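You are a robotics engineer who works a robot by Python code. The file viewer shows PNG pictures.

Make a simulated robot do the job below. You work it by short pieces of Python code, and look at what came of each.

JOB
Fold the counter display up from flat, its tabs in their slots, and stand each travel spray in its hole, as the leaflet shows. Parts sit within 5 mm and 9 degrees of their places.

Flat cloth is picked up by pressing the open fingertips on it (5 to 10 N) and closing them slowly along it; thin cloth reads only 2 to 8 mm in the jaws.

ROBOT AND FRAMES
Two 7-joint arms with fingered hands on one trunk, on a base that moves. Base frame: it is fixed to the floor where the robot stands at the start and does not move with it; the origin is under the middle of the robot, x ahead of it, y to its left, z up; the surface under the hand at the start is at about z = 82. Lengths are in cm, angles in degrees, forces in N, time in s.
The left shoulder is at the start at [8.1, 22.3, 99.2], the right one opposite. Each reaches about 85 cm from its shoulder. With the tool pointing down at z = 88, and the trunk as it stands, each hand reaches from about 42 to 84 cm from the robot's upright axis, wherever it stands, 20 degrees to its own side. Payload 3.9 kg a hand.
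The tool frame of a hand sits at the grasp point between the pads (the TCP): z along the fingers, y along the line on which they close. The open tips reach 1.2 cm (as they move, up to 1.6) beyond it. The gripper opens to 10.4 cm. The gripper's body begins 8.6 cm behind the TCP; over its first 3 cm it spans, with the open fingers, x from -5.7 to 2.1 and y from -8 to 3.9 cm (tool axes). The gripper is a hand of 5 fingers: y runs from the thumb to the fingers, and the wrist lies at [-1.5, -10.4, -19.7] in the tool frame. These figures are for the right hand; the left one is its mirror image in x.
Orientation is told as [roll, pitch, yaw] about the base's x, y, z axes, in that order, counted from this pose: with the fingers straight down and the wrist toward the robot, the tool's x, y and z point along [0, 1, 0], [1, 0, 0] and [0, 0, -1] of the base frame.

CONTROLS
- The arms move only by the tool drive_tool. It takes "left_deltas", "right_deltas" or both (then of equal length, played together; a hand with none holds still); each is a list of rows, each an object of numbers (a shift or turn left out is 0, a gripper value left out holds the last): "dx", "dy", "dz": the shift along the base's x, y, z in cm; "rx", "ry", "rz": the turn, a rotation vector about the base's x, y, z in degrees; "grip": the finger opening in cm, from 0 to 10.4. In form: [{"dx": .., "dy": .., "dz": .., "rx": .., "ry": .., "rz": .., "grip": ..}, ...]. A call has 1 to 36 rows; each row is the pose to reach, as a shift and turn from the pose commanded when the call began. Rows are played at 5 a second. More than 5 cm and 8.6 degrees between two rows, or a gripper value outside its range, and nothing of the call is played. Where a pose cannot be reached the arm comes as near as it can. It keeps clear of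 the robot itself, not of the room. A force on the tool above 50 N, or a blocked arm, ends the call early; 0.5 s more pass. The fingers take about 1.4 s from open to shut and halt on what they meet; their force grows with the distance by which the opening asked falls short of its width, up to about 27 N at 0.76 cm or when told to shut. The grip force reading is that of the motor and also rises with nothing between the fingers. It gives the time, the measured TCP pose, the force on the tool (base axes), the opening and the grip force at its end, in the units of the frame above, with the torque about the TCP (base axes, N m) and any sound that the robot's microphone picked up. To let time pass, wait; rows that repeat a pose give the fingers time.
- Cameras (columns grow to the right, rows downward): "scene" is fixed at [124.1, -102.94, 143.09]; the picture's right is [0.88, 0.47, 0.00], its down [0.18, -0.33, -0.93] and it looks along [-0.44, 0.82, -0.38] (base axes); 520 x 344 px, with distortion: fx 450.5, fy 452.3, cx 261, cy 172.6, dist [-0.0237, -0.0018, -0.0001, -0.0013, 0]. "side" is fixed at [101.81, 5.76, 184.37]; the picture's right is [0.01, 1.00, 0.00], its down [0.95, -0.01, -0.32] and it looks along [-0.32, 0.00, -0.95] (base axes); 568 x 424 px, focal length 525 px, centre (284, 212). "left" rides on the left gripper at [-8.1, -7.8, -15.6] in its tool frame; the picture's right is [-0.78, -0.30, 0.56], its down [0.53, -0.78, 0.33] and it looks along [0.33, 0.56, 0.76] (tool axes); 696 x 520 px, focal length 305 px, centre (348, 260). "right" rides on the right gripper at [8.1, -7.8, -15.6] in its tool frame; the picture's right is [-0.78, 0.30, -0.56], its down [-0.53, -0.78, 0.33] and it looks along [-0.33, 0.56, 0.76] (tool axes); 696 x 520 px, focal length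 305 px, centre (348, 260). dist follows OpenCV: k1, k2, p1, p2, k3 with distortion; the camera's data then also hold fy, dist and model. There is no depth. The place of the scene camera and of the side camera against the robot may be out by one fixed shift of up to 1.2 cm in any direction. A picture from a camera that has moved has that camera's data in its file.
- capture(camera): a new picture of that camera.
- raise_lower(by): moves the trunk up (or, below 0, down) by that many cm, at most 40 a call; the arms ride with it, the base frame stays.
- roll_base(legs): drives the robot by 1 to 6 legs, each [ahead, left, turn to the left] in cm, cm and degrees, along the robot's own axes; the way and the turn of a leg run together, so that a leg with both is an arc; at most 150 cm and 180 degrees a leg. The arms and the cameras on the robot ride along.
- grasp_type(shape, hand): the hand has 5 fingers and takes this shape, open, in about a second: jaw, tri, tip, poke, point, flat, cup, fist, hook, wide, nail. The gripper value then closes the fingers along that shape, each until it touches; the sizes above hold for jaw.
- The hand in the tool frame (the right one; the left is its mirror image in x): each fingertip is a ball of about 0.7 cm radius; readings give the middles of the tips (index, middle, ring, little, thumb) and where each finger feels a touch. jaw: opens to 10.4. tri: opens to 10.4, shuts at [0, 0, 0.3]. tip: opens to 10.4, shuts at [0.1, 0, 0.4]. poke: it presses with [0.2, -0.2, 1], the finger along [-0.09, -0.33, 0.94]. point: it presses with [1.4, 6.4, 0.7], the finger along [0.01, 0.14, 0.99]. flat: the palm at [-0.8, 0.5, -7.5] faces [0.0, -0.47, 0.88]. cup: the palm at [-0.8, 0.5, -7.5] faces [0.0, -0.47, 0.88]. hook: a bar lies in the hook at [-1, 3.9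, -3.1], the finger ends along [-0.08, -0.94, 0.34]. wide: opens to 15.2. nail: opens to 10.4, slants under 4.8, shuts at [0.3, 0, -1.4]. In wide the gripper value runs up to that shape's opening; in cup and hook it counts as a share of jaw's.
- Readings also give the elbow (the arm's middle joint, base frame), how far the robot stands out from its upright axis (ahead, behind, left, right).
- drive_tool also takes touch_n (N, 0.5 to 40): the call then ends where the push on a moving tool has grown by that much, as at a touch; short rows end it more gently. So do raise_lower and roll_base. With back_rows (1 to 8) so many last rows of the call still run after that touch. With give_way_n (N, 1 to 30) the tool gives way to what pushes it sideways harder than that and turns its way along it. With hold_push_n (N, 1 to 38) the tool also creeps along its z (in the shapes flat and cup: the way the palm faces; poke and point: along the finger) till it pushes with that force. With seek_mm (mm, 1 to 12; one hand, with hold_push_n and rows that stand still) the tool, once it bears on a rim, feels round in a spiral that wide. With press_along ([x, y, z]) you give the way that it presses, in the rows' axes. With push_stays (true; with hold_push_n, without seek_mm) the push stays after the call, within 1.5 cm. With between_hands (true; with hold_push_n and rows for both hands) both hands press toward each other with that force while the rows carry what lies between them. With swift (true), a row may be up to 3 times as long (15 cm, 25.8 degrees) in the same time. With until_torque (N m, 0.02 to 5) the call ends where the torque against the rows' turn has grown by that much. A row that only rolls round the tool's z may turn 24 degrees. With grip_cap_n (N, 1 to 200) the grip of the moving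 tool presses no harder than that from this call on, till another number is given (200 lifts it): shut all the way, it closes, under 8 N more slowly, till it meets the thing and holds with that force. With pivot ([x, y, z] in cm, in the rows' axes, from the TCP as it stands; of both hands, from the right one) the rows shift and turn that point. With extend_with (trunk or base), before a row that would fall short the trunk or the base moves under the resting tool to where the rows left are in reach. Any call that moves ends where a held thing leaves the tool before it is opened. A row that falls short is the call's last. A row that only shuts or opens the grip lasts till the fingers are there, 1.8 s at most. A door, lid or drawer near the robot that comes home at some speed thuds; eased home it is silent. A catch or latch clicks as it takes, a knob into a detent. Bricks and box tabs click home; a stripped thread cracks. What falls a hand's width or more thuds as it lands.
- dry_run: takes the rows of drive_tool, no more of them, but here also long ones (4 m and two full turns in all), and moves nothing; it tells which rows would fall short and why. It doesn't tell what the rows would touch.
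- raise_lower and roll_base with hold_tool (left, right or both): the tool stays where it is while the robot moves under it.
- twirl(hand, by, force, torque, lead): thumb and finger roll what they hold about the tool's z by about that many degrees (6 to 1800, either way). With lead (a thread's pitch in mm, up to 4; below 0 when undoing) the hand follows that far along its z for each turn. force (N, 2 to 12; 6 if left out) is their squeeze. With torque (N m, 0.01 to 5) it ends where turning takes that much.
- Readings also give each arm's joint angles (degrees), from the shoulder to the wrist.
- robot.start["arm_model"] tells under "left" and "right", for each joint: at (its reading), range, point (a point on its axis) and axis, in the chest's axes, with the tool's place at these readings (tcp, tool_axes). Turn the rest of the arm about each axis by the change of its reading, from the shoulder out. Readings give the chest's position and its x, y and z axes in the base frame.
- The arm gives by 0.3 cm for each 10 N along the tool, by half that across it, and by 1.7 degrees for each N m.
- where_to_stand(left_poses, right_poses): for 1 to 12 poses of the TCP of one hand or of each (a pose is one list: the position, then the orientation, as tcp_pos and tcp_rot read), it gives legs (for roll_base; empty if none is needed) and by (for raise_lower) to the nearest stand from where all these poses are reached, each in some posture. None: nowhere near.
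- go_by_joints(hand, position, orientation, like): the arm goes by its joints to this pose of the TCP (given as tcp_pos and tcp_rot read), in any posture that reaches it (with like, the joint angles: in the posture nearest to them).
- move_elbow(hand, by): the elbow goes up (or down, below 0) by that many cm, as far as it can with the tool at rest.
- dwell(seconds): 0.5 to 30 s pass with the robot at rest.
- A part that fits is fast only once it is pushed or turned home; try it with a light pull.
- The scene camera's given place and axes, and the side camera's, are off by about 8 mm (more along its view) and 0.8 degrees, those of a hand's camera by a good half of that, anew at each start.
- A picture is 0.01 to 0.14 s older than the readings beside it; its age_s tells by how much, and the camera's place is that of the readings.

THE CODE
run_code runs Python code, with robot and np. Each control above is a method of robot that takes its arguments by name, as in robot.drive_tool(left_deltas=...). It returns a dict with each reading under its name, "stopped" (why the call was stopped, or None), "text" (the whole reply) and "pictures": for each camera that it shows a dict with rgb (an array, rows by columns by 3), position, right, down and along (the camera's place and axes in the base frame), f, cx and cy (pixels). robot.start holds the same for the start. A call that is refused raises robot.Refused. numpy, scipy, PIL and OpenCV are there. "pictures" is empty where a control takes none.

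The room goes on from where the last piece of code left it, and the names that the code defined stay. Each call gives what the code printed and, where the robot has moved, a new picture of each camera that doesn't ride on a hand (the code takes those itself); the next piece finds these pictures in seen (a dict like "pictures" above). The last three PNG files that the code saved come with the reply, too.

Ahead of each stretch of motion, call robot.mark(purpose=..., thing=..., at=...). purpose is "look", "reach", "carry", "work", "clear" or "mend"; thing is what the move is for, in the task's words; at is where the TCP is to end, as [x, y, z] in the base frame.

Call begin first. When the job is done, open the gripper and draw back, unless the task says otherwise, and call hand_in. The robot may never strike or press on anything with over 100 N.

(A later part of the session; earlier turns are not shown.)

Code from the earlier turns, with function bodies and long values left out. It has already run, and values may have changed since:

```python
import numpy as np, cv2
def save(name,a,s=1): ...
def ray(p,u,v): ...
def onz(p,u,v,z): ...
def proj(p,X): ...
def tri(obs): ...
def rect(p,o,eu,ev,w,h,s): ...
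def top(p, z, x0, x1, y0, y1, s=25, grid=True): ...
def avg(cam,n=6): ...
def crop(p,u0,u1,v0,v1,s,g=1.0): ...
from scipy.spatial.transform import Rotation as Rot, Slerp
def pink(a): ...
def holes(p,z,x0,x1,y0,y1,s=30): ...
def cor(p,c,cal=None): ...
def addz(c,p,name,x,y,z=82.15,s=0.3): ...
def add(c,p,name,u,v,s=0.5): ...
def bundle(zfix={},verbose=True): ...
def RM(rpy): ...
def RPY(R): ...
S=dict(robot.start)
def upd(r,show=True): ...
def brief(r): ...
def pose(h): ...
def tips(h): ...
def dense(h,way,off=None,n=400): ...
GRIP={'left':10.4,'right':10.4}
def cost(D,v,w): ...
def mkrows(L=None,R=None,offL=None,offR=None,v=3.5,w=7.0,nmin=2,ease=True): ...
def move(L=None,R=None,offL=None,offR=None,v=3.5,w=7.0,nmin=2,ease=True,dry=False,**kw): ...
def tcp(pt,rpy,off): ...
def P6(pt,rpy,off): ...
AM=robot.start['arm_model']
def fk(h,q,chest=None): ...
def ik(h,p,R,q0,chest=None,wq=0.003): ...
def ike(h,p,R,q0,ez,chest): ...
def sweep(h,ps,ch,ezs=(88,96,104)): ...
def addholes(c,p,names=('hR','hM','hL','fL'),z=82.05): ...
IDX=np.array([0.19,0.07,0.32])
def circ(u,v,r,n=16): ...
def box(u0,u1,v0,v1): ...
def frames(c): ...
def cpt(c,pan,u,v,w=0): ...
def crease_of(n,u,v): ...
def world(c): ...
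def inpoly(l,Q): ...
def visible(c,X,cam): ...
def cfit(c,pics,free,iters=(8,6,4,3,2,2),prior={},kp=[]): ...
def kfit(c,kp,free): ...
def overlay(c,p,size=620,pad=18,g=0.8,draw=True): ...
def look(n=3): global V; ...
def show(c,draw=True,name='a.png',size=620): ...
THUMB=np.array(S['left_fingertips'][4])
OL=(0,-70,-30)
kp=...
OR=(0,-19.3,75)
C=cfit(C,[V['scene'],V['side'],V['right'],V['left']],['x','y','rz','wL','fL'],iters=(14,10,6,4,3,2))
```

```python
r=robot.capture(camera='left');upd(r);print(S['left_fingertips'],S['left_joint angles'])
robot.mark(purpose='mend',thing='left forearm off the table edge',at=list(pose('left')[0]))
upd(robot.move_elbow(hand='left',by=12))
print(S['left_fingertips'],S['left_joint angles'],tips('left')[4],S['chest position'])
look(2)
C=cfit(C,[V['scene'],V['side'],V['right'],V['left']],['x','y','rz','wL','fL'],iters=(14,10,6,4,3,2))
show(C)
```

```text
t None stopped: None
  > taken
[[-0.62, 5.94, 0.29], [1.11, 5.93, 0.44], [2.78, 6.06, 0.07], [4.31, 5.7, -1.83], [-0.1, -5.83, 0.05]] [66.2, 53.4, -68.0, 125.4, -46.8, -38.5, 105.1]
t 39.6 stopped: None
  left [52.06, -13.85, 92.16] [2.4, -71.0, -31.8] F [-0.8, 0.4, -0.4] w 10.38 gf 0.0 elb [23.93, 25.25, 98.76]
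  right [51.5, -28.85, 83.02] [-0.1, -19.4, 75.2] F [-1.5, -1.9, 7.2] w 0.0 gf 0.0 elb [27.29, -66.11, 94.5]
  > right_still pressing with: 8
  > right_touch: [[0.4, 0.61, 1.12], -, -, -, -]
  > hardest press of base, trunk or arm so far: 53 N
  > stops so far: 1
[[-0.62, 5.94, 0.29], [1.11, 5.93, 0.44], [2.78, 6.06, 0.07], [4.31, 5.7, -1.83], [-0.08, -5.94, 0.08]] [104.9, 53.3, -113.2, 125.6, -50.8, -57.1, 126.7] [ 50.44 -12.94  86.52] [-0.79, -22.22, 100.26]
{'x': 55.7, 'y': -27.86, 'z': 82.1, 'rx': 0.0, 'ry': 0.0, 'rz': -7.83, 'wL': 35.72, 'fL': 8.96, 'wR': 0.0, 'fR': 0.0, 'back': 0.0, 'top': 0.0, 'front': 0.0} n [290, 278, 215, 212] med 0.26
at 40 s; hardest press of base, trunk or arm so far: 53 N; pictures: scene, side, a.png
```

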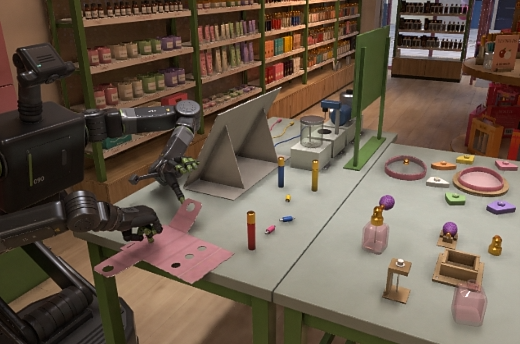

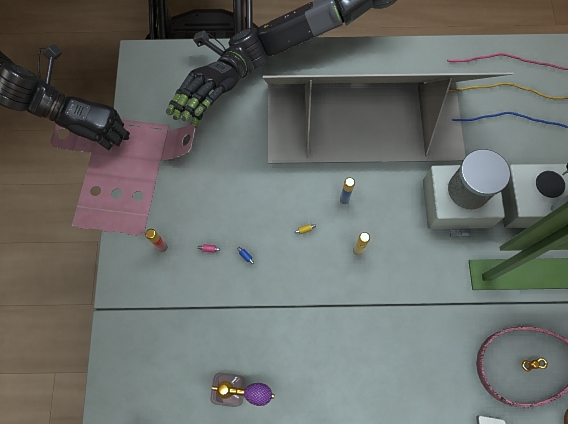

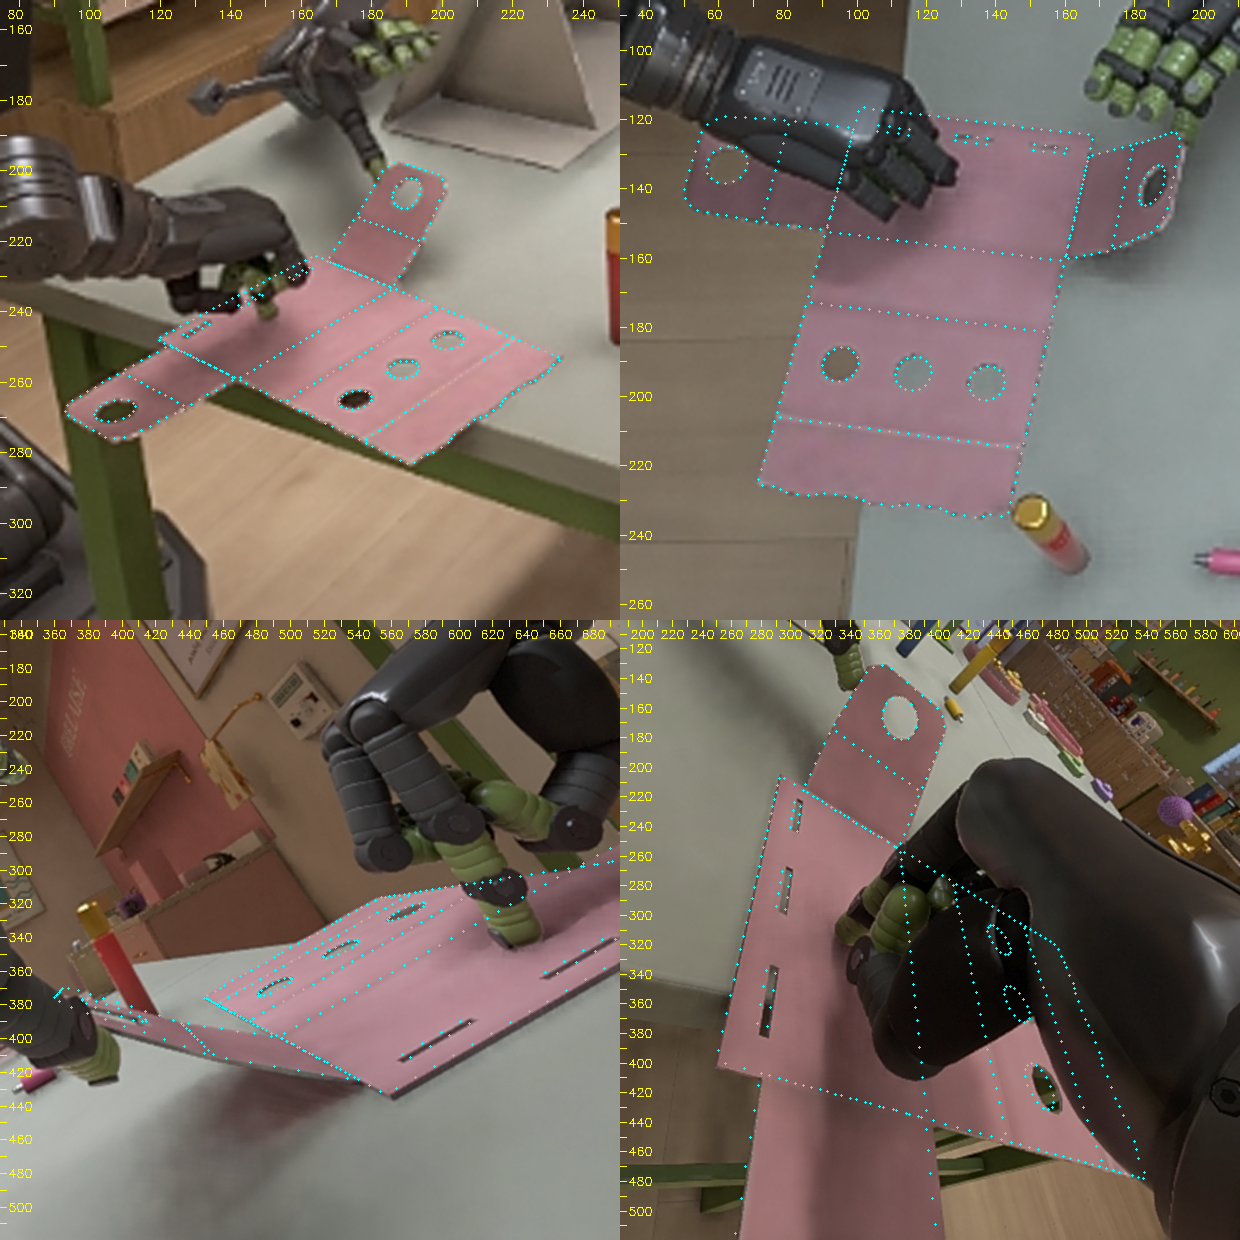

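```python
def jac(h,q):
    a,B,pts=fk(h,q);J=np.zeros((6,7))
    for i in range(7):
        d=np.array(q,float);d[i]+=0.01;a2,B2,_=fk(h,d);J[:3,i]=(a2-a)/0.01;J[3:,i]=Rot.from_matrix(B2@B.T).as_rotvec()*20/0.01
    return a,B,pts,J
def dbox(X,lo,hi): return np.linalg.norm(np.maximum(np.maximum(np.array(lo)-X,X-np.array(hi)),0),axis=-1)
LB0=np.array([38.9,2.3,82.2]);LBv=np.array([53.3,2.3,108.8])-LB0;LBl=np.linalg.norm(LBv);LBv/=LBl;LBn=np.cross(LBv,[0,1,0])
def dleaf(X):
    Q=np.stack([(X-LB0)@LBv,(X-LB0)[...,1],(X-LB0)@LBn],-1);return dbox(Q,[0,0,-.2],[LBl,42,.2])
def clear(pts,a,B,h):
    sx=1 if h=='right' else -1
    arm=np.array([pts[3]+(pts[5]-pts[3])*f for f in np.linspace(0,1,9)]+[pts[1]+(pts[3]-pts[1])*f for f in(0.5,0.75)]+[pts[6],a+B@[sx*8.1,-7.8,-15.6],a+B@[-sx*1.8,-1,-10]])
    rad=np.array([6,6,5.5,5.5,5,5,4.5,4.5,4.5,6,6,4,2.5,4.5])
    return (dbox(arm,[26.3,-32,74],[150,100,82])-rad).min(),(dleaf(arm)-rad).min()
def predict(rows,q0=None,pose0=None):
    out={}
    for h in('left','right'):
        if h+'_deltas' not in rows: continue
        q=np.array(S[h+'_joint angles'] if q0 is None else q0,float);p0,Rs=pose(h) if pose0 is None else pose0;a0,B0,_=fk(h,q);cl=[];rg=np.array(AM[h]['range'])
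        for r in rows[h+'_deltas']:
            p=a0+[r.get(k,0) for k in('dx','dy','dz')];R=Rot.from_rotvec(np.radians([r.get(k,0) for k in('rx','ry','rz')])).as_matrix()@B0
            for it in range(3):
                a,B,pts,J=jac(h,q);e=np.concatenate([p-a,20*Rot.from_matrix(R@B.T).as_rotvec()]);q=q+J.T@np.linalg.solve(J@J.T+1e-4*np.eye(6),e)
            a,B,pts=fk(h,q);cl.append(clear(pts,a,B,h))
        cl=np.array(cl).min(0);print('  pred',h,'q',q.round(0),'elb',pts[3].round(0),'wr',pts[5].round(0),'clear table %.1f leaflet %.1f'%tuple(cl),'margin',round(float(np.minimum(q-rg[:,0],rg[:,1]-q).min()),0));out[h]=cl
    return out
def move(L=None,R=None,offL=None,offR=None,v=3.5,w=7.0,nmin=2,ease=True,dry=False,minclear=1.5,**kw):
    rows=mkrows(L,R,offL,offR,v,w,nmin,ease);cl=predict(rows)
    if dry:
        r=robot.dry_run(**rows); print({k:len(x) for k,x in rows.items()},r['text']); return r
    if min(c.min() for c in cl.values())<minclear: raise RuntimeError('too near')
    r=robot.drive_tool(**rows,**kw)
    for h in('left','right'):
        if h+'_deltas' in rows and 'grip' in rows[h+'_deltas'][-1]: GRIP[h]=rows[h+'_deltas'][-1]['grip']
    upd(r)
    for h in cl: print('  q',h,S[h+'_joint angles'])
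    if r['stopped'] and 'touch_n' not in kw: raise RuntimeError('stopped')
    return r
def wing(side,th,r,u,off=0.75):
    s=1 if side=='L' else -1;t=np.radians(th)
    return cpt(C,'base',u,s*(7.5+r*np.cos(t)+off*np.sin(t)),r*np.sin(t)-off*np.cos(t))
THUMB=np.array([-0.08,-5.94,0.08])
way=[(wing('L',48,7.2,-6.3,1.0),(1.5,-69,-36)),(wing('L',65,7.2,-5.8),(0.5,-65,-41)),(wing('L',85,7.2,-5.8),(0,-61,-45)),(wing('L',103,7.2,-5.8),(0,-60,-45))]
robot.mark(purpose='work',thing='left side wall of the display',at=list(tcp(*way[-1],THUMB)))
move(L=way,offL=THUMB,v=1.3,w=4)
look(2);C.update(wL=98,fL=9)
C=cfit(C,[V['scene'],V['side'],V['right'],V['left']],['x','y','rz','wL','fL'],iters=(10,6,4,3,2))
show(C)
```

```text
pred left q [ 117.   43. -113.  118.  -38.  -36.  132.] elb [ 27.  21. 104.] wr [38. -6. 95.] clear table 2.4 leaflet 2.8 margin 26.0
t 41.8 stopped: None
  left [53.13, -22.52, 94.34] [0.3, -59.9, -45.5] F [0.5, 0.1, -0.9] w 9.43 gf 0.0 elb [27.6, 21.22, 103.9]
  right [51.5, -28.86, 83.01] [-0.1, -19.4, 75.2] F [-0.7, -1.8, 7.8] w 0.0 gf 0.1 elb [26.92, -66.05, 94.47]
  > left_touch: [-, -, -, -, [-0.65, -5.7, 0.58]]
  > right_still pressing with: 8
  > right_touch: [[0.41, 0.62, 1.09], -, -, -, -]
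  > left joints allow a turn about the tool's z of: [20.0, -140.0]
  > hardest press of base, trunk or arm so far: 53 N
  > stops so far: 1
  q left [115.5, 43.6, -112.5, 117.5, -38.6, -35.6, 131.6]
{'x': 55.73, 'y': -27.77, 'z': 82.1, 'rx': 0.0, 'ry': 0.0, 'rz': -8.03, 'wL': 100.86, 'fL': 4.39, 'wR': 0.0, 'fR': 0.0, 'back': 0.0, 'top': 0.0, 'front': 0.0} n [286, 235, 180, 211] med 0.31
at 43 s; hardest press of base, trunk or arm so far: 53 N; pictures: scene, side, a.png
```

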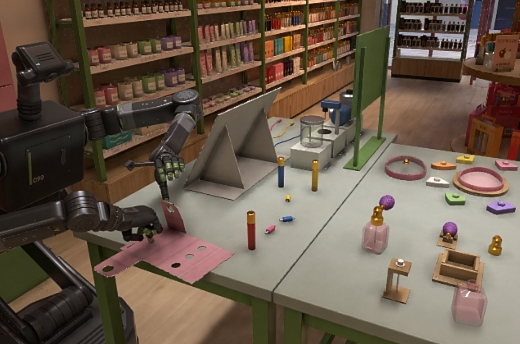

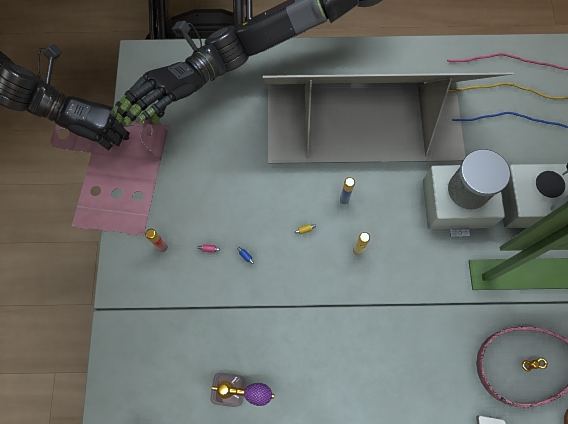

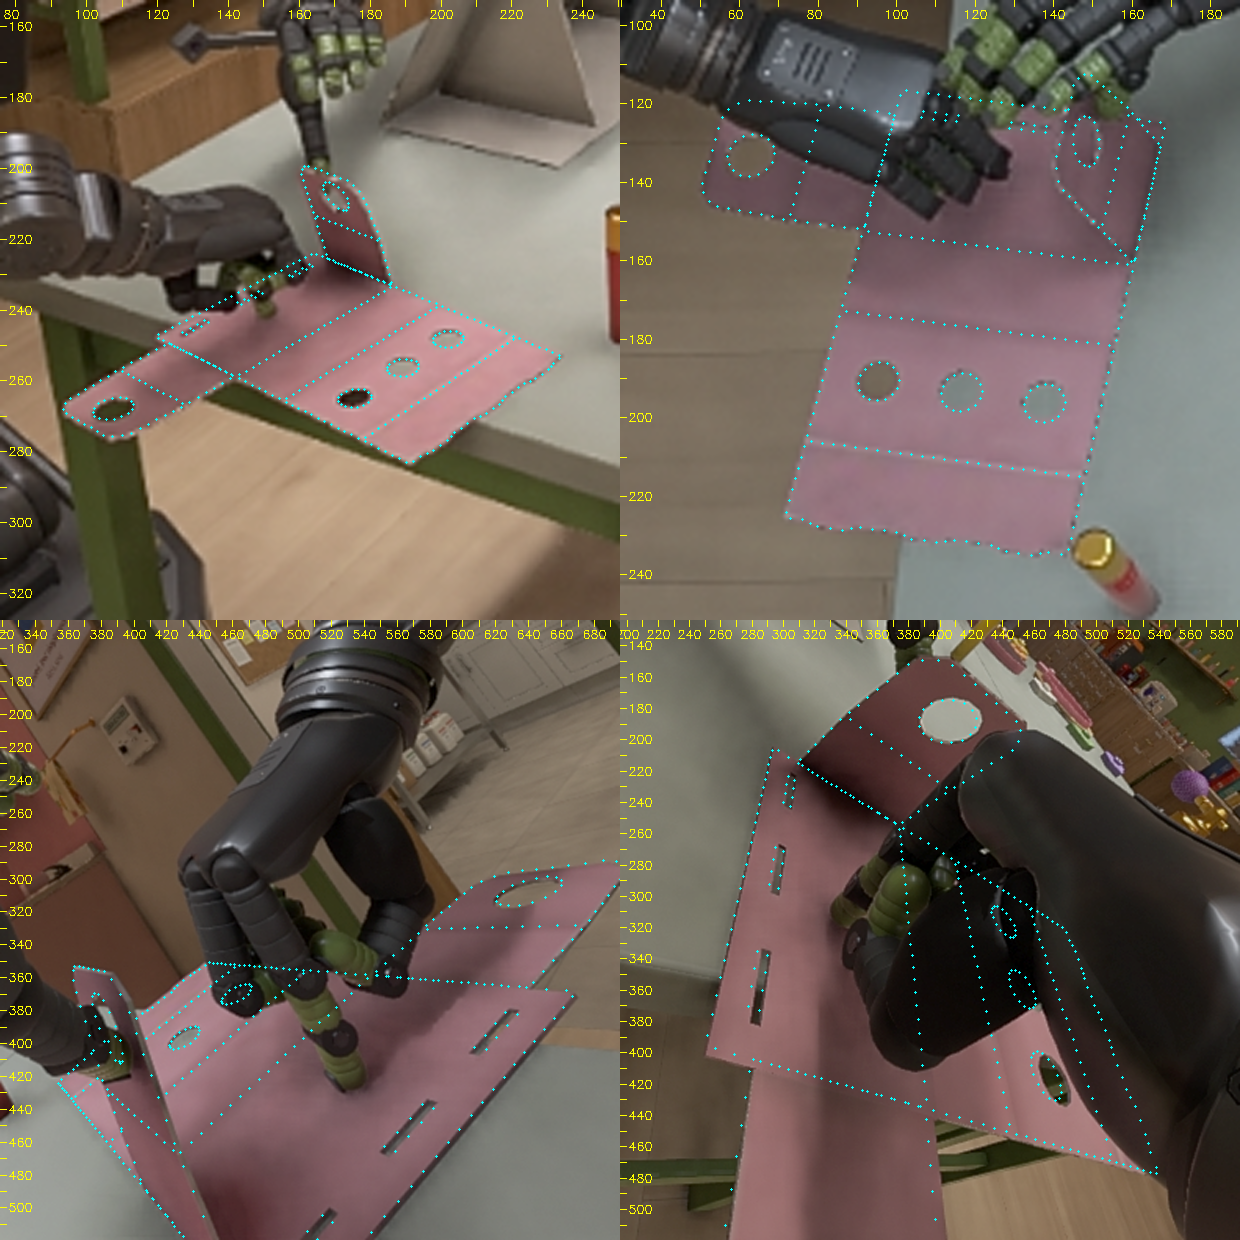

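```python
robot.mark(purpose='clear',thing='left side wall of the display',at=list(tcp(wing('L',72,7.6,-6.3),(0,-58,-42),THUMB)))
move(L=[(wing('L',88,7.3,-5.9),(0,-59,-44)),(wing('L',72,7.6,-6.3),(0,-58,-42))],offL=THUMB,v=1.3,w=4)
look(2);C.update(wL=82,fL=2)
C=cfit(C,[V['scene'],V['side'],V['right'],V['left']],['x','y','rz','wL','fL'],iters=(14,10,6,4,3,2))
show(C)
```

```text
pred left q [ 118.   49. -115.  120.  -36.  -34.  130.] elb [ 25.  24. 104.] wr [37. -2. 96.] clear table 8.9 leaflet 4.4 margin 24.0
t 44.5 stopped: None
  left [53.2, -18.39, 94.13] [-0.4, -58.2, -41.4] F [0.2, 0.2, 0.0] w 9.9 gf 0.0 elb [24.72, 23.94, 104.48]
  right [51.5, -28.85, 83.01] [-0.2, -19.4, 75.2] F [-1.9, -0.6, 8.1] w 0.0 gf 0.2 elb [27.15, -66.34, 94.41]
  > right_still pressing with: 8
  > right_touch: [[0.35, 0.57, 1.14], -, -, -, -]
  > left joints allow a turn about the tool's z of: [20.0, -130.0]
  > hardest press of base, trunk or arm so far: 53 N
  > stops so far: 1
  q left [119.2, 49.3, -115.3, 120.5, -36.0, -34.7, 130.4]
{'x': 55.69, 'y': -27.85, 'z': 82.1, 'rx': 0.0, 'ry': 0.0, 'rz': -7.96, 'wL': 73.53, 'fL': -1.32, 'wR': 0.0, 'fR': 0.0, 'back': 0.0, 'top': 0.0, 'front': 0.0} n [289, 257, 192, 226] med 0.27
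at 44 s; hardest press of base, trunk or arm so far: 53 N; pictures: scene, side, a.png
```

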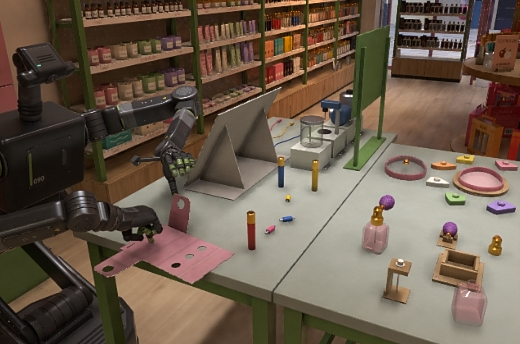

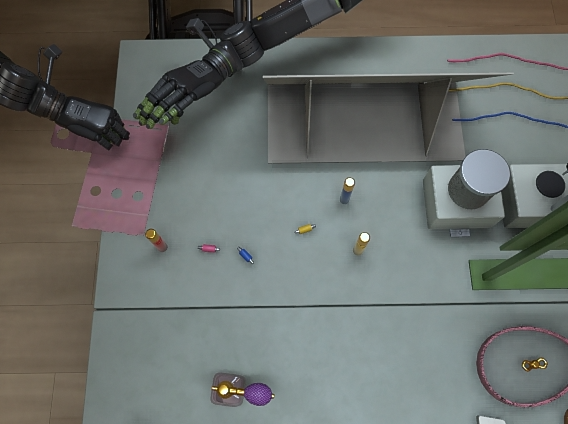

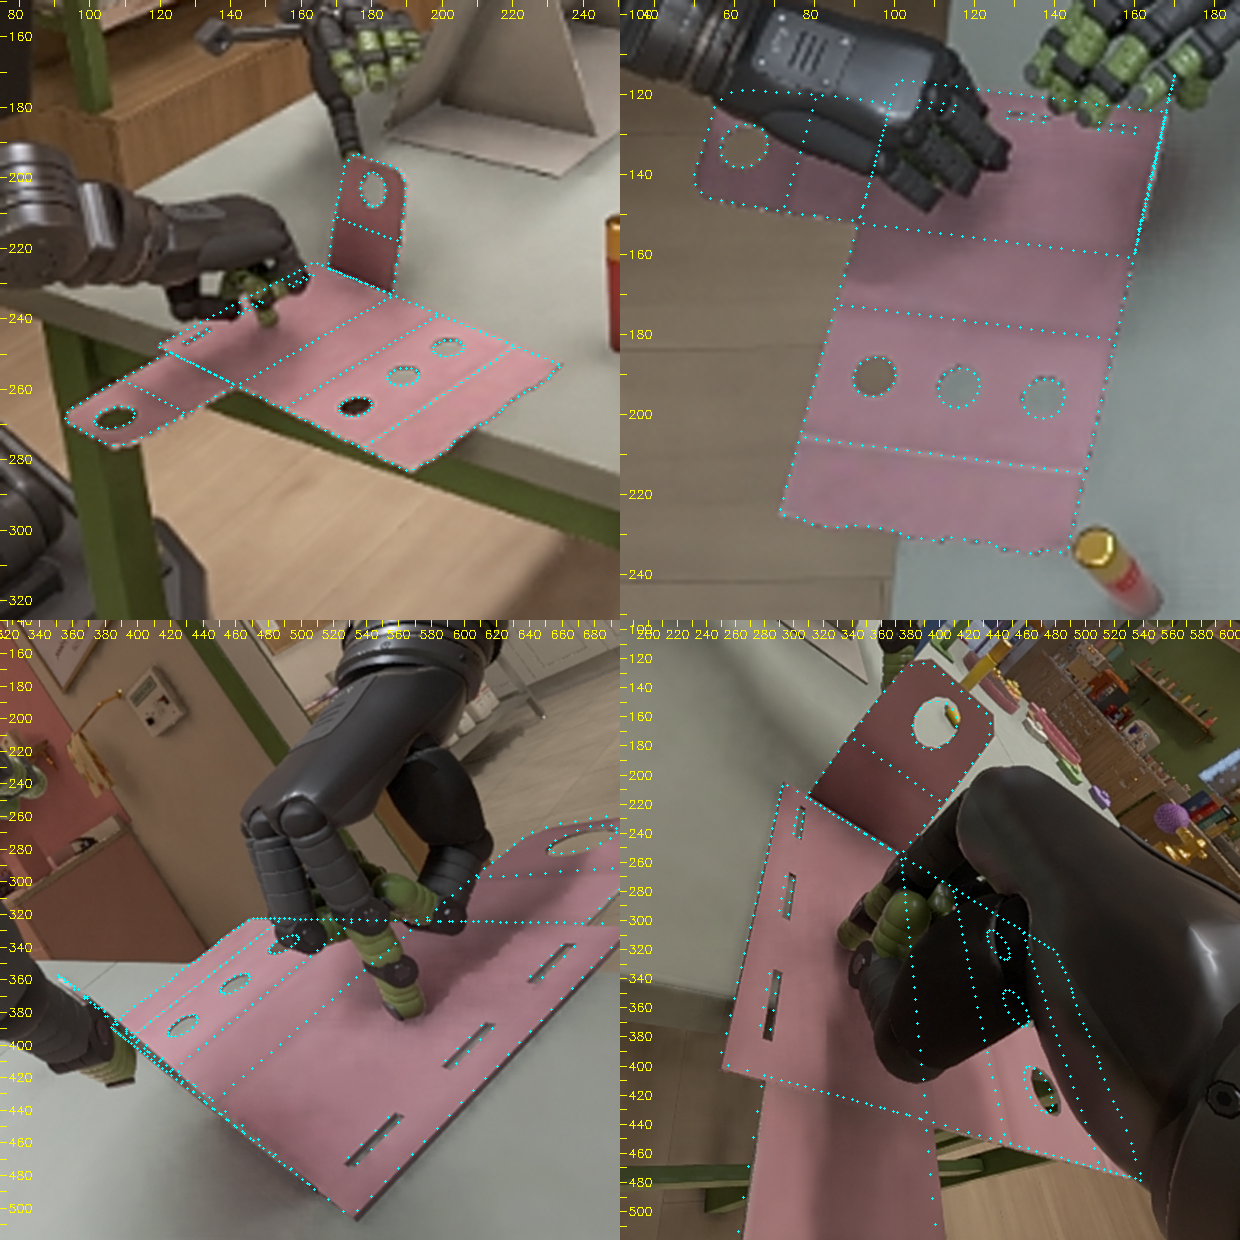

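```python
print(S['left_fingertips'])
robot.mark(purpose='clear',thing='left side wall of the display',at=list(tcp(wing('L',58,7.4,-6.0),(0,-58,-42),THUMB)))
move(L=[(wing('L',58,7.4,-6.0),(0,-58,-42))],offL=THUMB,v=1.0,w=4)
look(2);C.update(wL=68,fL=0)
C=cfit(C,[V['scene'],V['side'],V['right'],V['left']],['x','y','rz','wL','fL'],iters=(14,10,6,4,3,2))
show(C)
```

```text
[[-0.62, 5.94, 0.29], [1.11, 5.93, 0.44], [2.78, 6.06, 0.07], [4.31, 5.7, -1.83], [0.01, -5.94, 0.24]]
  pred left q [ 117.   51. -114.  119.  -41.  -32.  133.] elb [ 24.  25. 103.] wr [38. -1. 95.] clear table 8.3 leaflet 2.8 margin 25.0
t 45.2 stopped: None
  left [53.73, -17.08, 92.96] [-0.1, -57.9, -41.8] F [0.9, -0.1, -0.3] w 9.9 gf 0.1 elb [24.26, 24.57, 103.16]
  right [51.51, -28.83, 83.02] [-0.2, -19.4, 75.2] F [-0.6, -1.9, 8.1] w 0.0 gf 0.0 elb [27.15, -66.34, 94.41]
  > right_still pressing with: 8
  > right_touch: [[0.37, 0.57, 1.13], -, -, -, -]
  > left joints allow a turn about the tool's z of: [20.0, -140.0]
  > hardest press of base, trunk or arm so far: 53 N
  > stops so far: 1
  q left [116.8, 51.3, -114.3, 119.1, -39.7, -32.1, 132.1]
{'x': 55.72, 'y': -27.87, 'z': 82.1, 'rx': 0.0, 'ry': 0.0, 'rz': -7.96, 'wL': 65.46, 'fL': 3.05, 'wR': 0.0, 'fR': 0.0, 'back': 0.0, 'top': 0.0, 'front': 0.0} n [291, 224, 198, 258] med 0.29
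at 45 s; hardest press of base, trunk or arm so far: 53 N; pictures: scene, side, a.png
```

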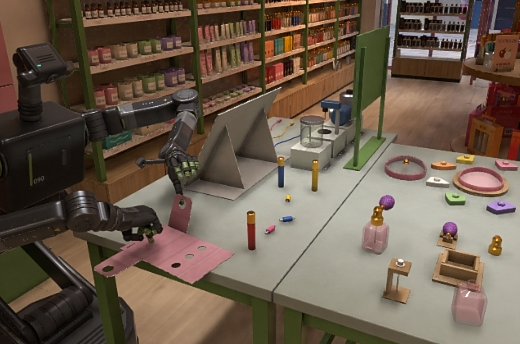

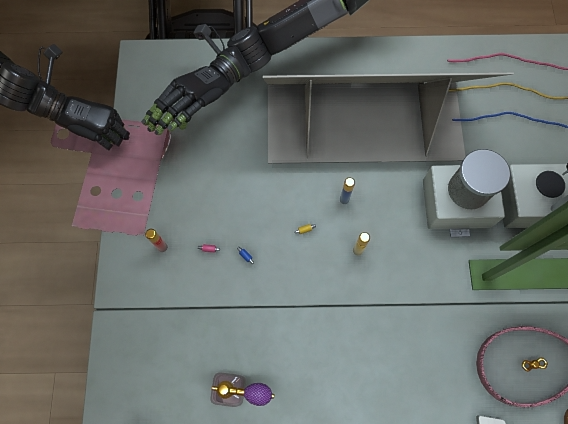

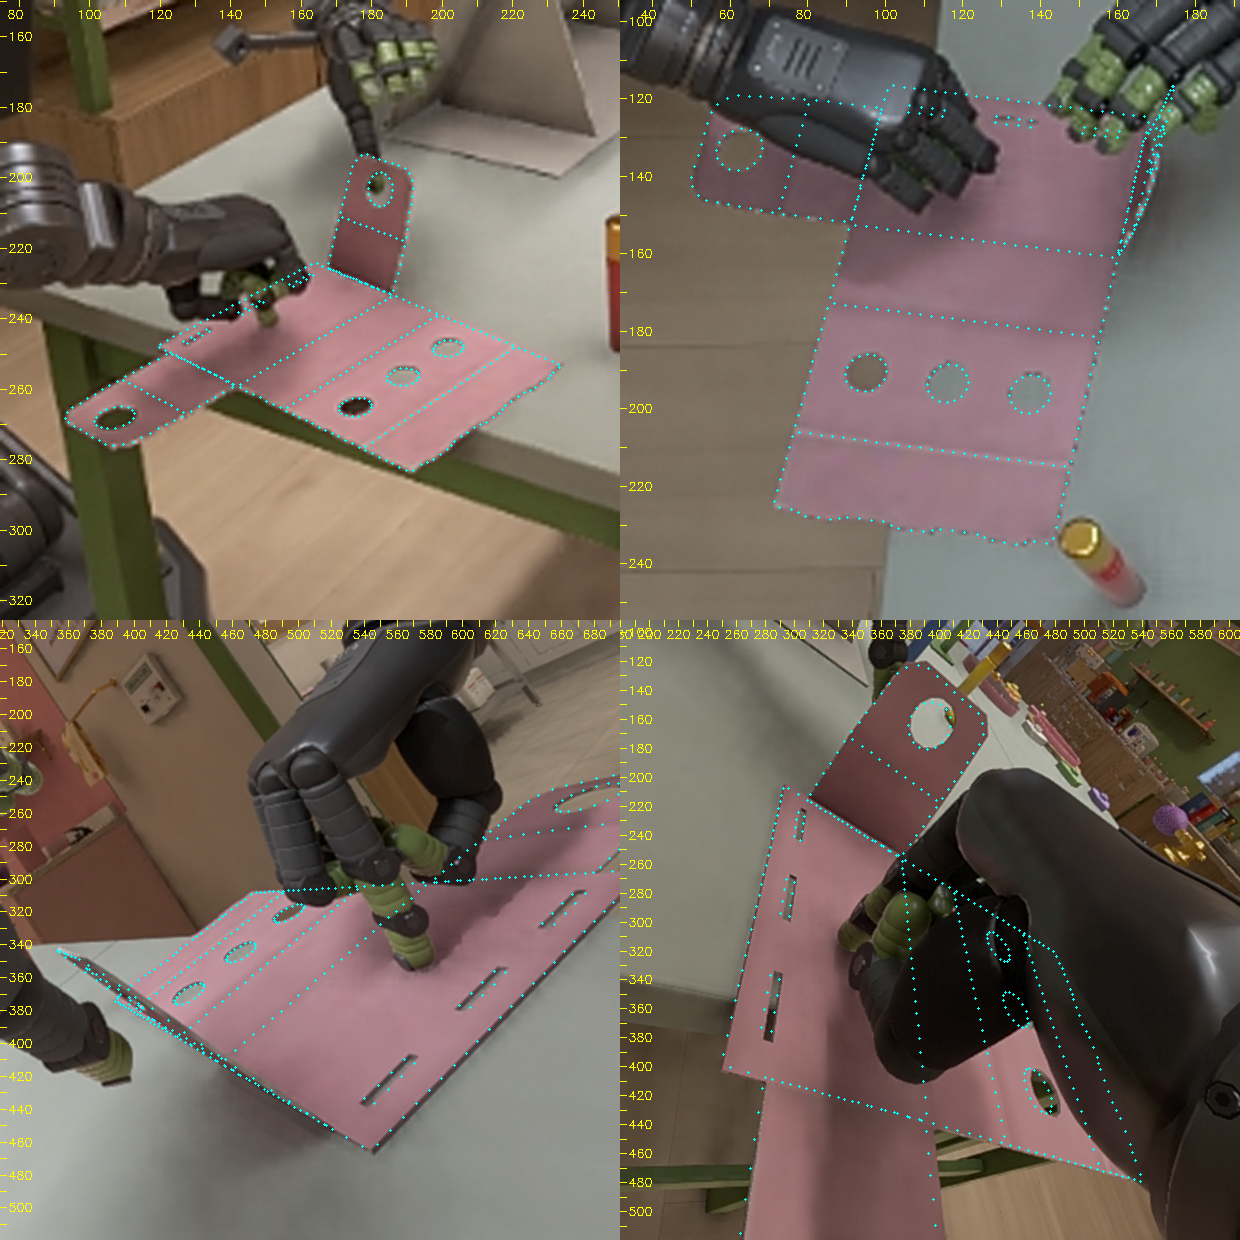

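```python
way=[(wing('L',a,7.6,-5.8),(0,-58,-44)) for a in(75,92,110,126)]
robot.mark(purpose='work',thing='left side wall of the display',at=list(tcp(*way[-1],THUMB)))
move(L=way,offL=THUMB,v=1.6,w=4)
look(2);C.update(wL=120,fL=10)
C=cfit(C,[V['scene'],V['side'],V['right'],V['left']],['x','y','rz','wL','fL'],iters=(14,10,6,4,3,2))
show(C,name='b.png',size=500)
way=[(wing('L',a,r,u),(0,-58,-42)) for a,r,u in((108,7.6,-5.8),(90,7.7,-6.0),(72,8.0,-6.6))]
robot.mark(purpose='clear',thing='left side wall of the display',at=list(tcp(*way[-1],THUMB)))
move(L=way,offL=THUMB,v=1.8,w=4)
look(2);C.update(wL=82,fL=4)
C=cfit(C,[V['scene'],V['side'],V['right'],V['left']],['x','y','rz','wL','fL'],iters=(14,10,6,4,3,2))
show(C)
```

```text
pred left q [ 119.   37. -115.  118.  -30.  -41.  127.] elb [ 30.  19. 106.] wr [38. -9. 96.] clear table 8.7 leaflet 3.0 margin 26.0
t 47.3 stopped: None
  left [52.77, -25.56, 94.02] [0.8, -57.9, -44.5] F [0.4, 0.0, -0.1] w 10.3 gf 0.0 elb [29.27, 18.39, 105.77]
  right [51.5, -28.86, 83.01] [-0.1, -19.4, 75.2] F [-1.4, -1.6, 8.2] w 0.0 gf 0.0 elb [26.92, -66.12, 94.44]
  > left_touch: [-, -, -, -, [-0.34, -6.92, 0.55]]
  > right_still pressing with: 8
  > right_touch: [[0.44, 0.62, 1.05], -, -, -, -]
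  > left joints allow a turn about the tool's z of: [30.0, -130.0]
  > hardest press of base, trunk or arm so far: 53 N
  > stops so far: 1
  q left [119.1, 36.8, -115.2, 117.3, -29.8, -41.1, 127.4]
{'x': 55.73, 'y': -27.85, 'z': 82.1, 'rx': 0.0, 'ry': 0.0, 'rz': -7.76, 'wL': 123.18, 'fL': 4.19, 'wR': 0.0, 'fR': 0.0, 'back': 0.0, 'top': 0.0, 'front': 0.0} n [285, 235, 195, 200] med 0.28
  pred left q [ 120.   49. -116.  120.  -36.  -34.  130.] elb [ 25.  24. 105.] wr [37. -2. 96.] clear table 9.5 leaflet 4.6 margin 24.0
t 49.3 stopped: None
  left [52.94, -18.29, 94.4] [-0.5, -58.1, -42.1] F [0.3, 0.9, -0.9] w 10.17 gf 0.0 elb [24.77, 23.9, 104.87]
  right [51.44, -28.66, 82.98] [-0.2, -19.4, 75.1] F [-0.5, -2.7, 7.6] w 0.0 gf 0.1 elb [27.13, -66.32, 94.53]
  > right_still pressing with: 8
  > right_touch: [[0.45, 0.49, 0.94], -, -, -, -]
  > left joints allow a turn about the tool's z of: [20.0, -130.0]
  > hardest press of base, trunk or arm so far: 53 N
  > stops so far: 1
  q left [118.9, 49.7, -115.1, 120.2, -36.5, -33.4, 131.0]
{'x': 55.69, 'y': -27.81, 'z': 82.1, 'rx': 0.0, 'ry': 0.0, 'rz': -7.99, 'wL': 80.99, 'fL': 3.33, 'wR': 0.0, 'fR': 0.0, 'back': 0.0, 'top': 0.0, 'front': 0.0} n [292, 252, 209, 258] med 0.27
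at 49 s; hardest press of base, trunk or arm so far: 53 N; pictures: scene, side, b.png, a.png
```

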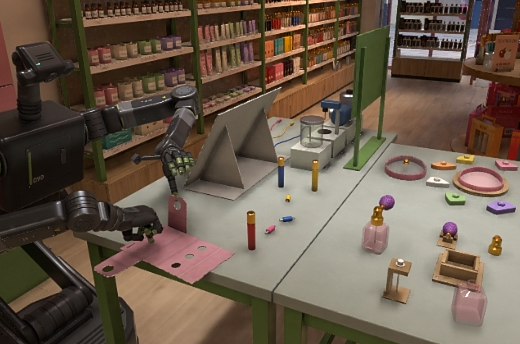

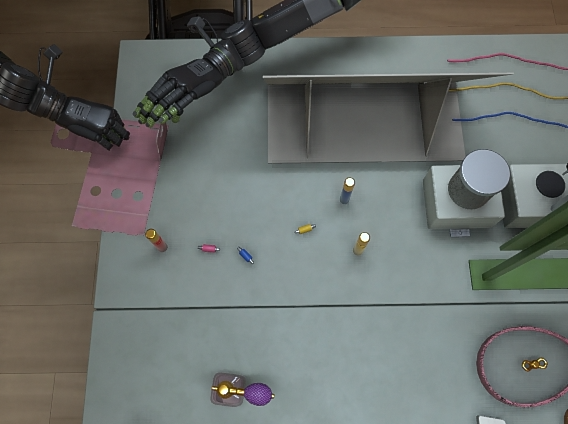

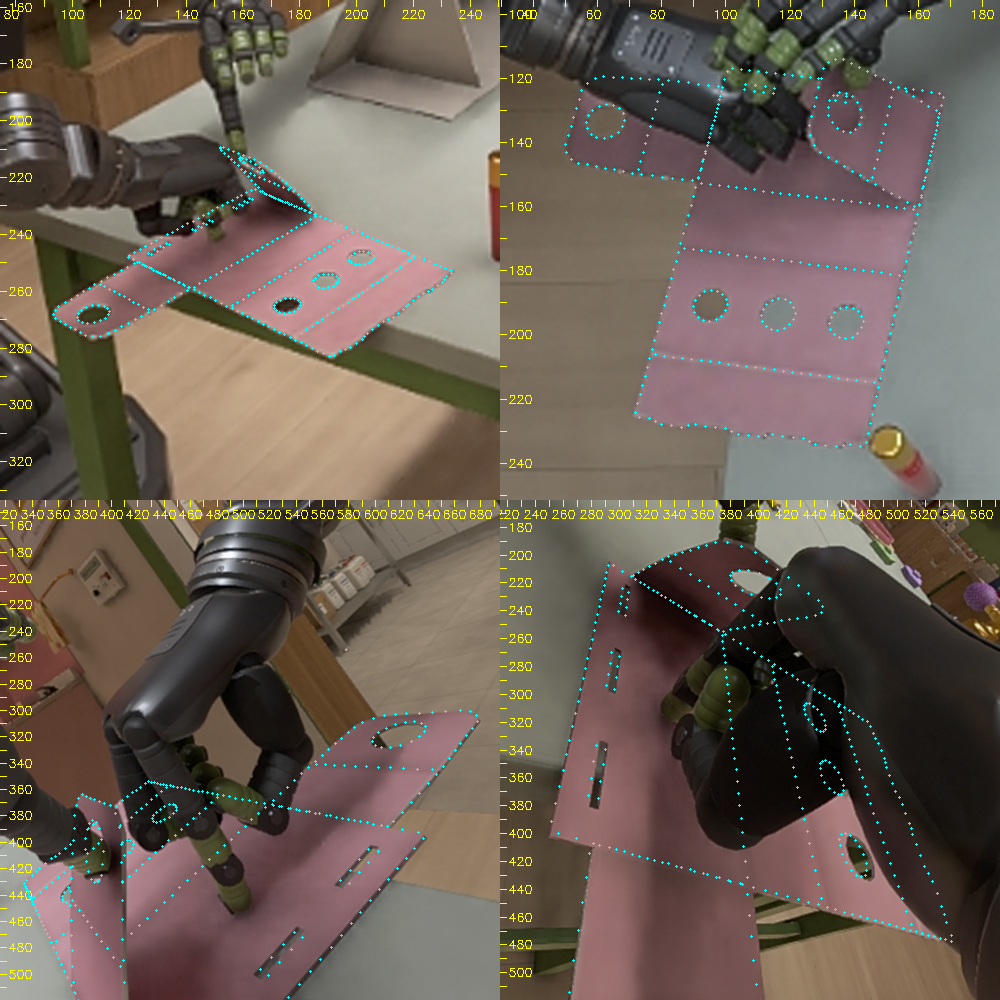

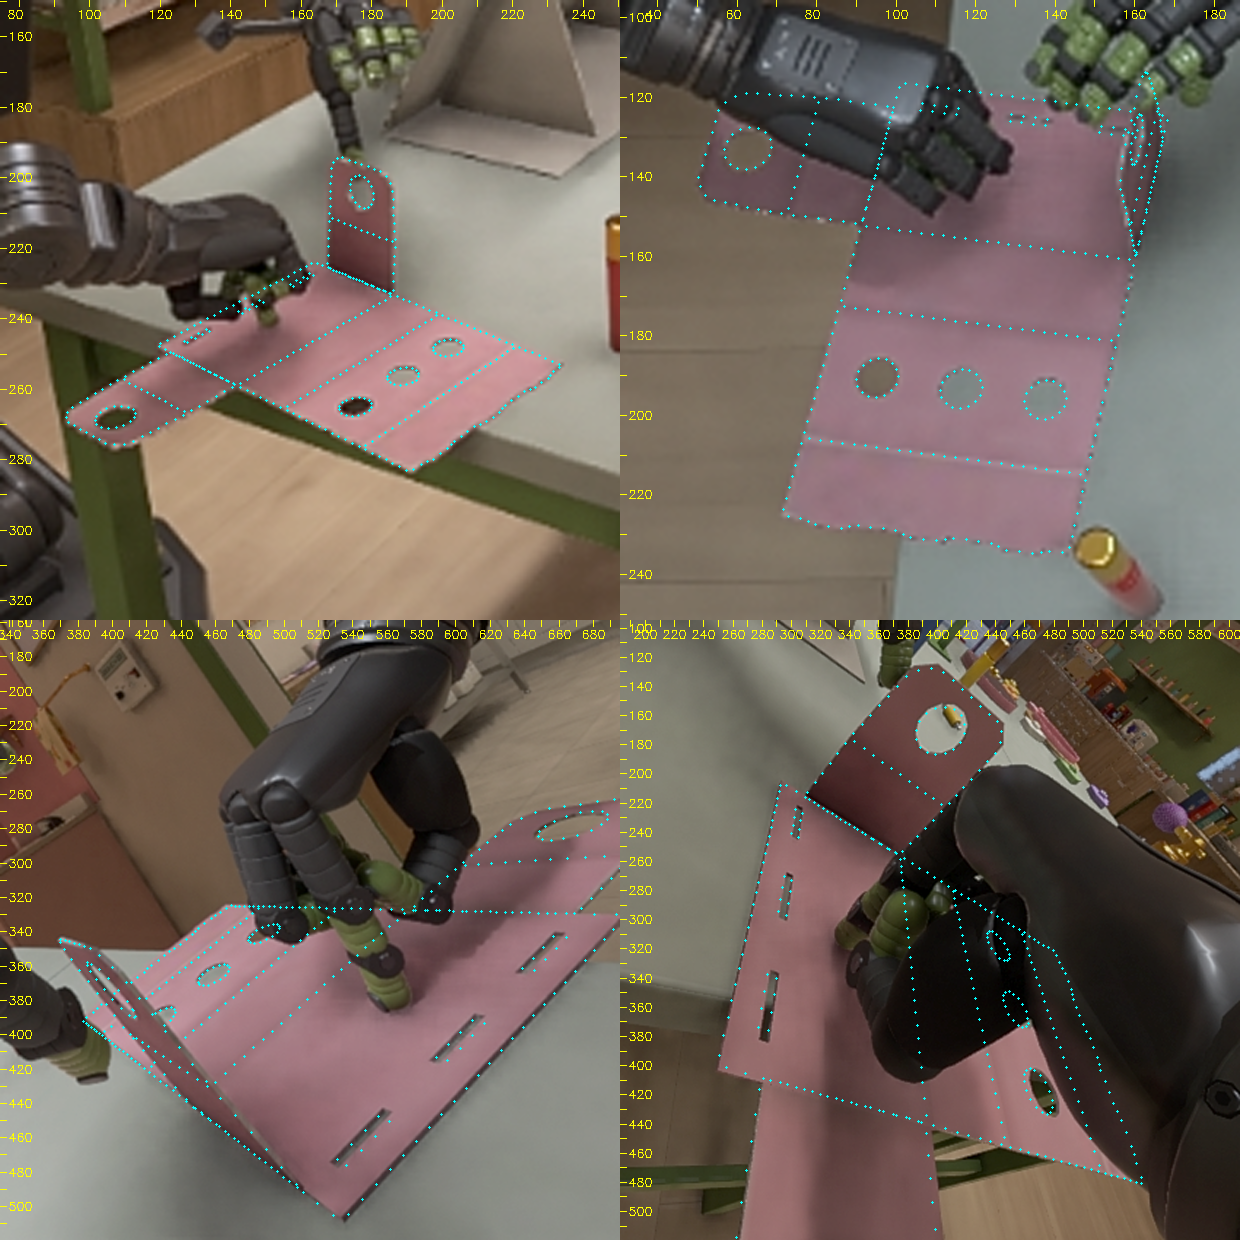

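```python
C.update(rz=-7.95,x=55.7,y=-27.83)
def cb(u,v,w): return cpt(C,'base',u,v,w)
JI=np.array([-0.62,5.94,0.29])
OW=(0,-62,72); OH=(0,-20,-8)
wayR=[(cb(-4.6,-4,2.8),(0,-22,75)),(cb(-5.6,-15.5,3.6),(0,-42,74)),(cb(-5.8,-19.2,0.5),(0,-57,72)),(cb(-5.8,-17.6,-2.6),OW)]
wayL=[(cb(-8.5,5,14.0),(0,-40,-26)),(cb(-9.5,0.8,8.5),OH)]
robot.mark(purpose='reach',thing='right side wall and base panel of the display',at=list(tcp(*wayR[-1],IDX)))
move(L=wayL,offL=JI,R=wayR,offR=IDX,dry=True)
```

```text
pred left q [ 141.   13. -112.  130.   55.  -78.  119.] elb [ 29.   5. 119.] wr [ 25. -21. 104.] clear table 10.1 leaflet 5.8 margin 14.0
  pred right q [  45.   61.  -43.   85.  172.  -60. -107.] elb [ 13. -72.  86.] wr [ 42. -67.  80.] clear table 6.6 leaflet 32.3 margin -8.0
{'left_deltas': 10, 'right_deltas': 10} every row is in reach
left fingertips at the last pose, as now bent (base frame): [[46.5, -25.8, 90.6], [46.7, -24.1, 90.5], [46.9, -22.4, 91.0], [46.2, -20.8, 92.6], [35.4, -23.7, 86.7]]
right fingertips at the last pose, as now bent (base frame): [[47.6, -44.4, 79.2], [47.1, -49.3, 81.1], [48.4, -50.6, 81.2], [49.3, -51.6, 81.4], [45.9, -48.3, 80.9]]
at 49 s; hardest press of base, trunk or arm so far: 53 N; pictures: scene, side
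```

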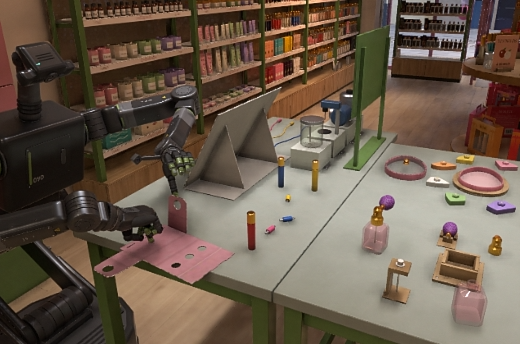

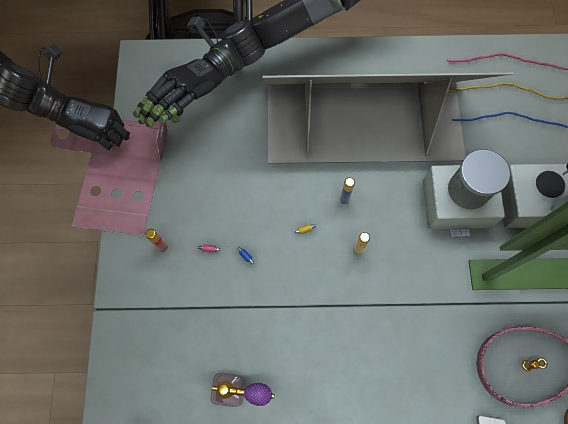

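```python
OW=(0,-70,68)
wayR=[(cb(-4.2,-4,2.8),(0,-22,75)),(cb(-2.6,-15.5,3.4),(0,-46,72)),(cb(-1.9,-18.9,0.6),(0,-63,69)),(cb(-1.6,-17.8,-2.0),OW)]
robot.mark(purpose='reach',thing='right side wall and base panel of the display',at=list(tcp(*wayR[-1],IDX)))
move(L=wayL,offL=JI,R=wayR,offR=IDX)
upd(robot.grasp_type(shape='point',hand='left'),False)
look(2)
C=cfit(C,[V['scene'],V['side'],V['right'],V['left']],['x','y','rz','wL','fL','wR'],iters=(6,4,3,2))
show(C);print(S['left_fingertips'],S['left_width'],tips('right')[0])
```

```text
pred left q [ 141.   13. -112.  130.   55.  -78.  119.] elb [ 29.   5. 119.] wr [ 25. -21. 104.] clear table 10.0 leaflet 5.6 margin 14.0
  pred right q [  44.   52.  -37.   75.  172.  -63. -108.] elb [ 15. -70.  82.] wr [ 45. -67.  77.] clear table 6.6 leaflet 32.3 margin -8.0
t 52.6 stopped: None
  left [40.97, -24.34, 88.78] [0.1, -20.3, -7.8] F [-0.1, -0.4, 0.2] w 10.17 gf 0.0 elb [28.37, 5.51, 119.2]
  right [51.59, -45.82, 79.76] [0.4, -69.7, 67.7] F [-0.1, -0.5, -0.7] w 0.0 gf 0.0 elb [14.16, -66.48, 78.36]
  > left joints allow a turn about the tool's z of: [70.0, -70.0]
  > right joints allow a turn about the tool's z of: [80.0, -100.0]
  > hardest press of base, trunk or arm so far: 53 N
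  > stops so far: 1
  q left [142.6, 12.4, -112.3, 130.3, 55.2, -77.7, 119.8]
  q right [37.6, 43.7, -18.1, 75.5, 154.6, -66.2, -97.1]
{'x': 55.62, 'y': -28.17, 'z': 82.1, 'rx': 0.0, 'ry': 0.0, 'rz': -6.98, 'wL': 80.33, 'fL': 5.73, 'wR': 0.5, 'fR': 0.0, 'back': 0.0, 'top': 0.0, 'front': 0.0} n [292, 292, 201, 242] med 0.25
[[-1.41, 6.37, 0.07], [0.97, -0.65, -5.52], [2.52, -1.09, -5.69], [3.86, -1.08, -6.1], [-1.92, 3.26, -2.7]] 0.0 [ 51.53 -45.47  79.78]
at 54 s; hardest press of base, trunk or arm so far: 53 N; pictures: scene, side, a.png
```

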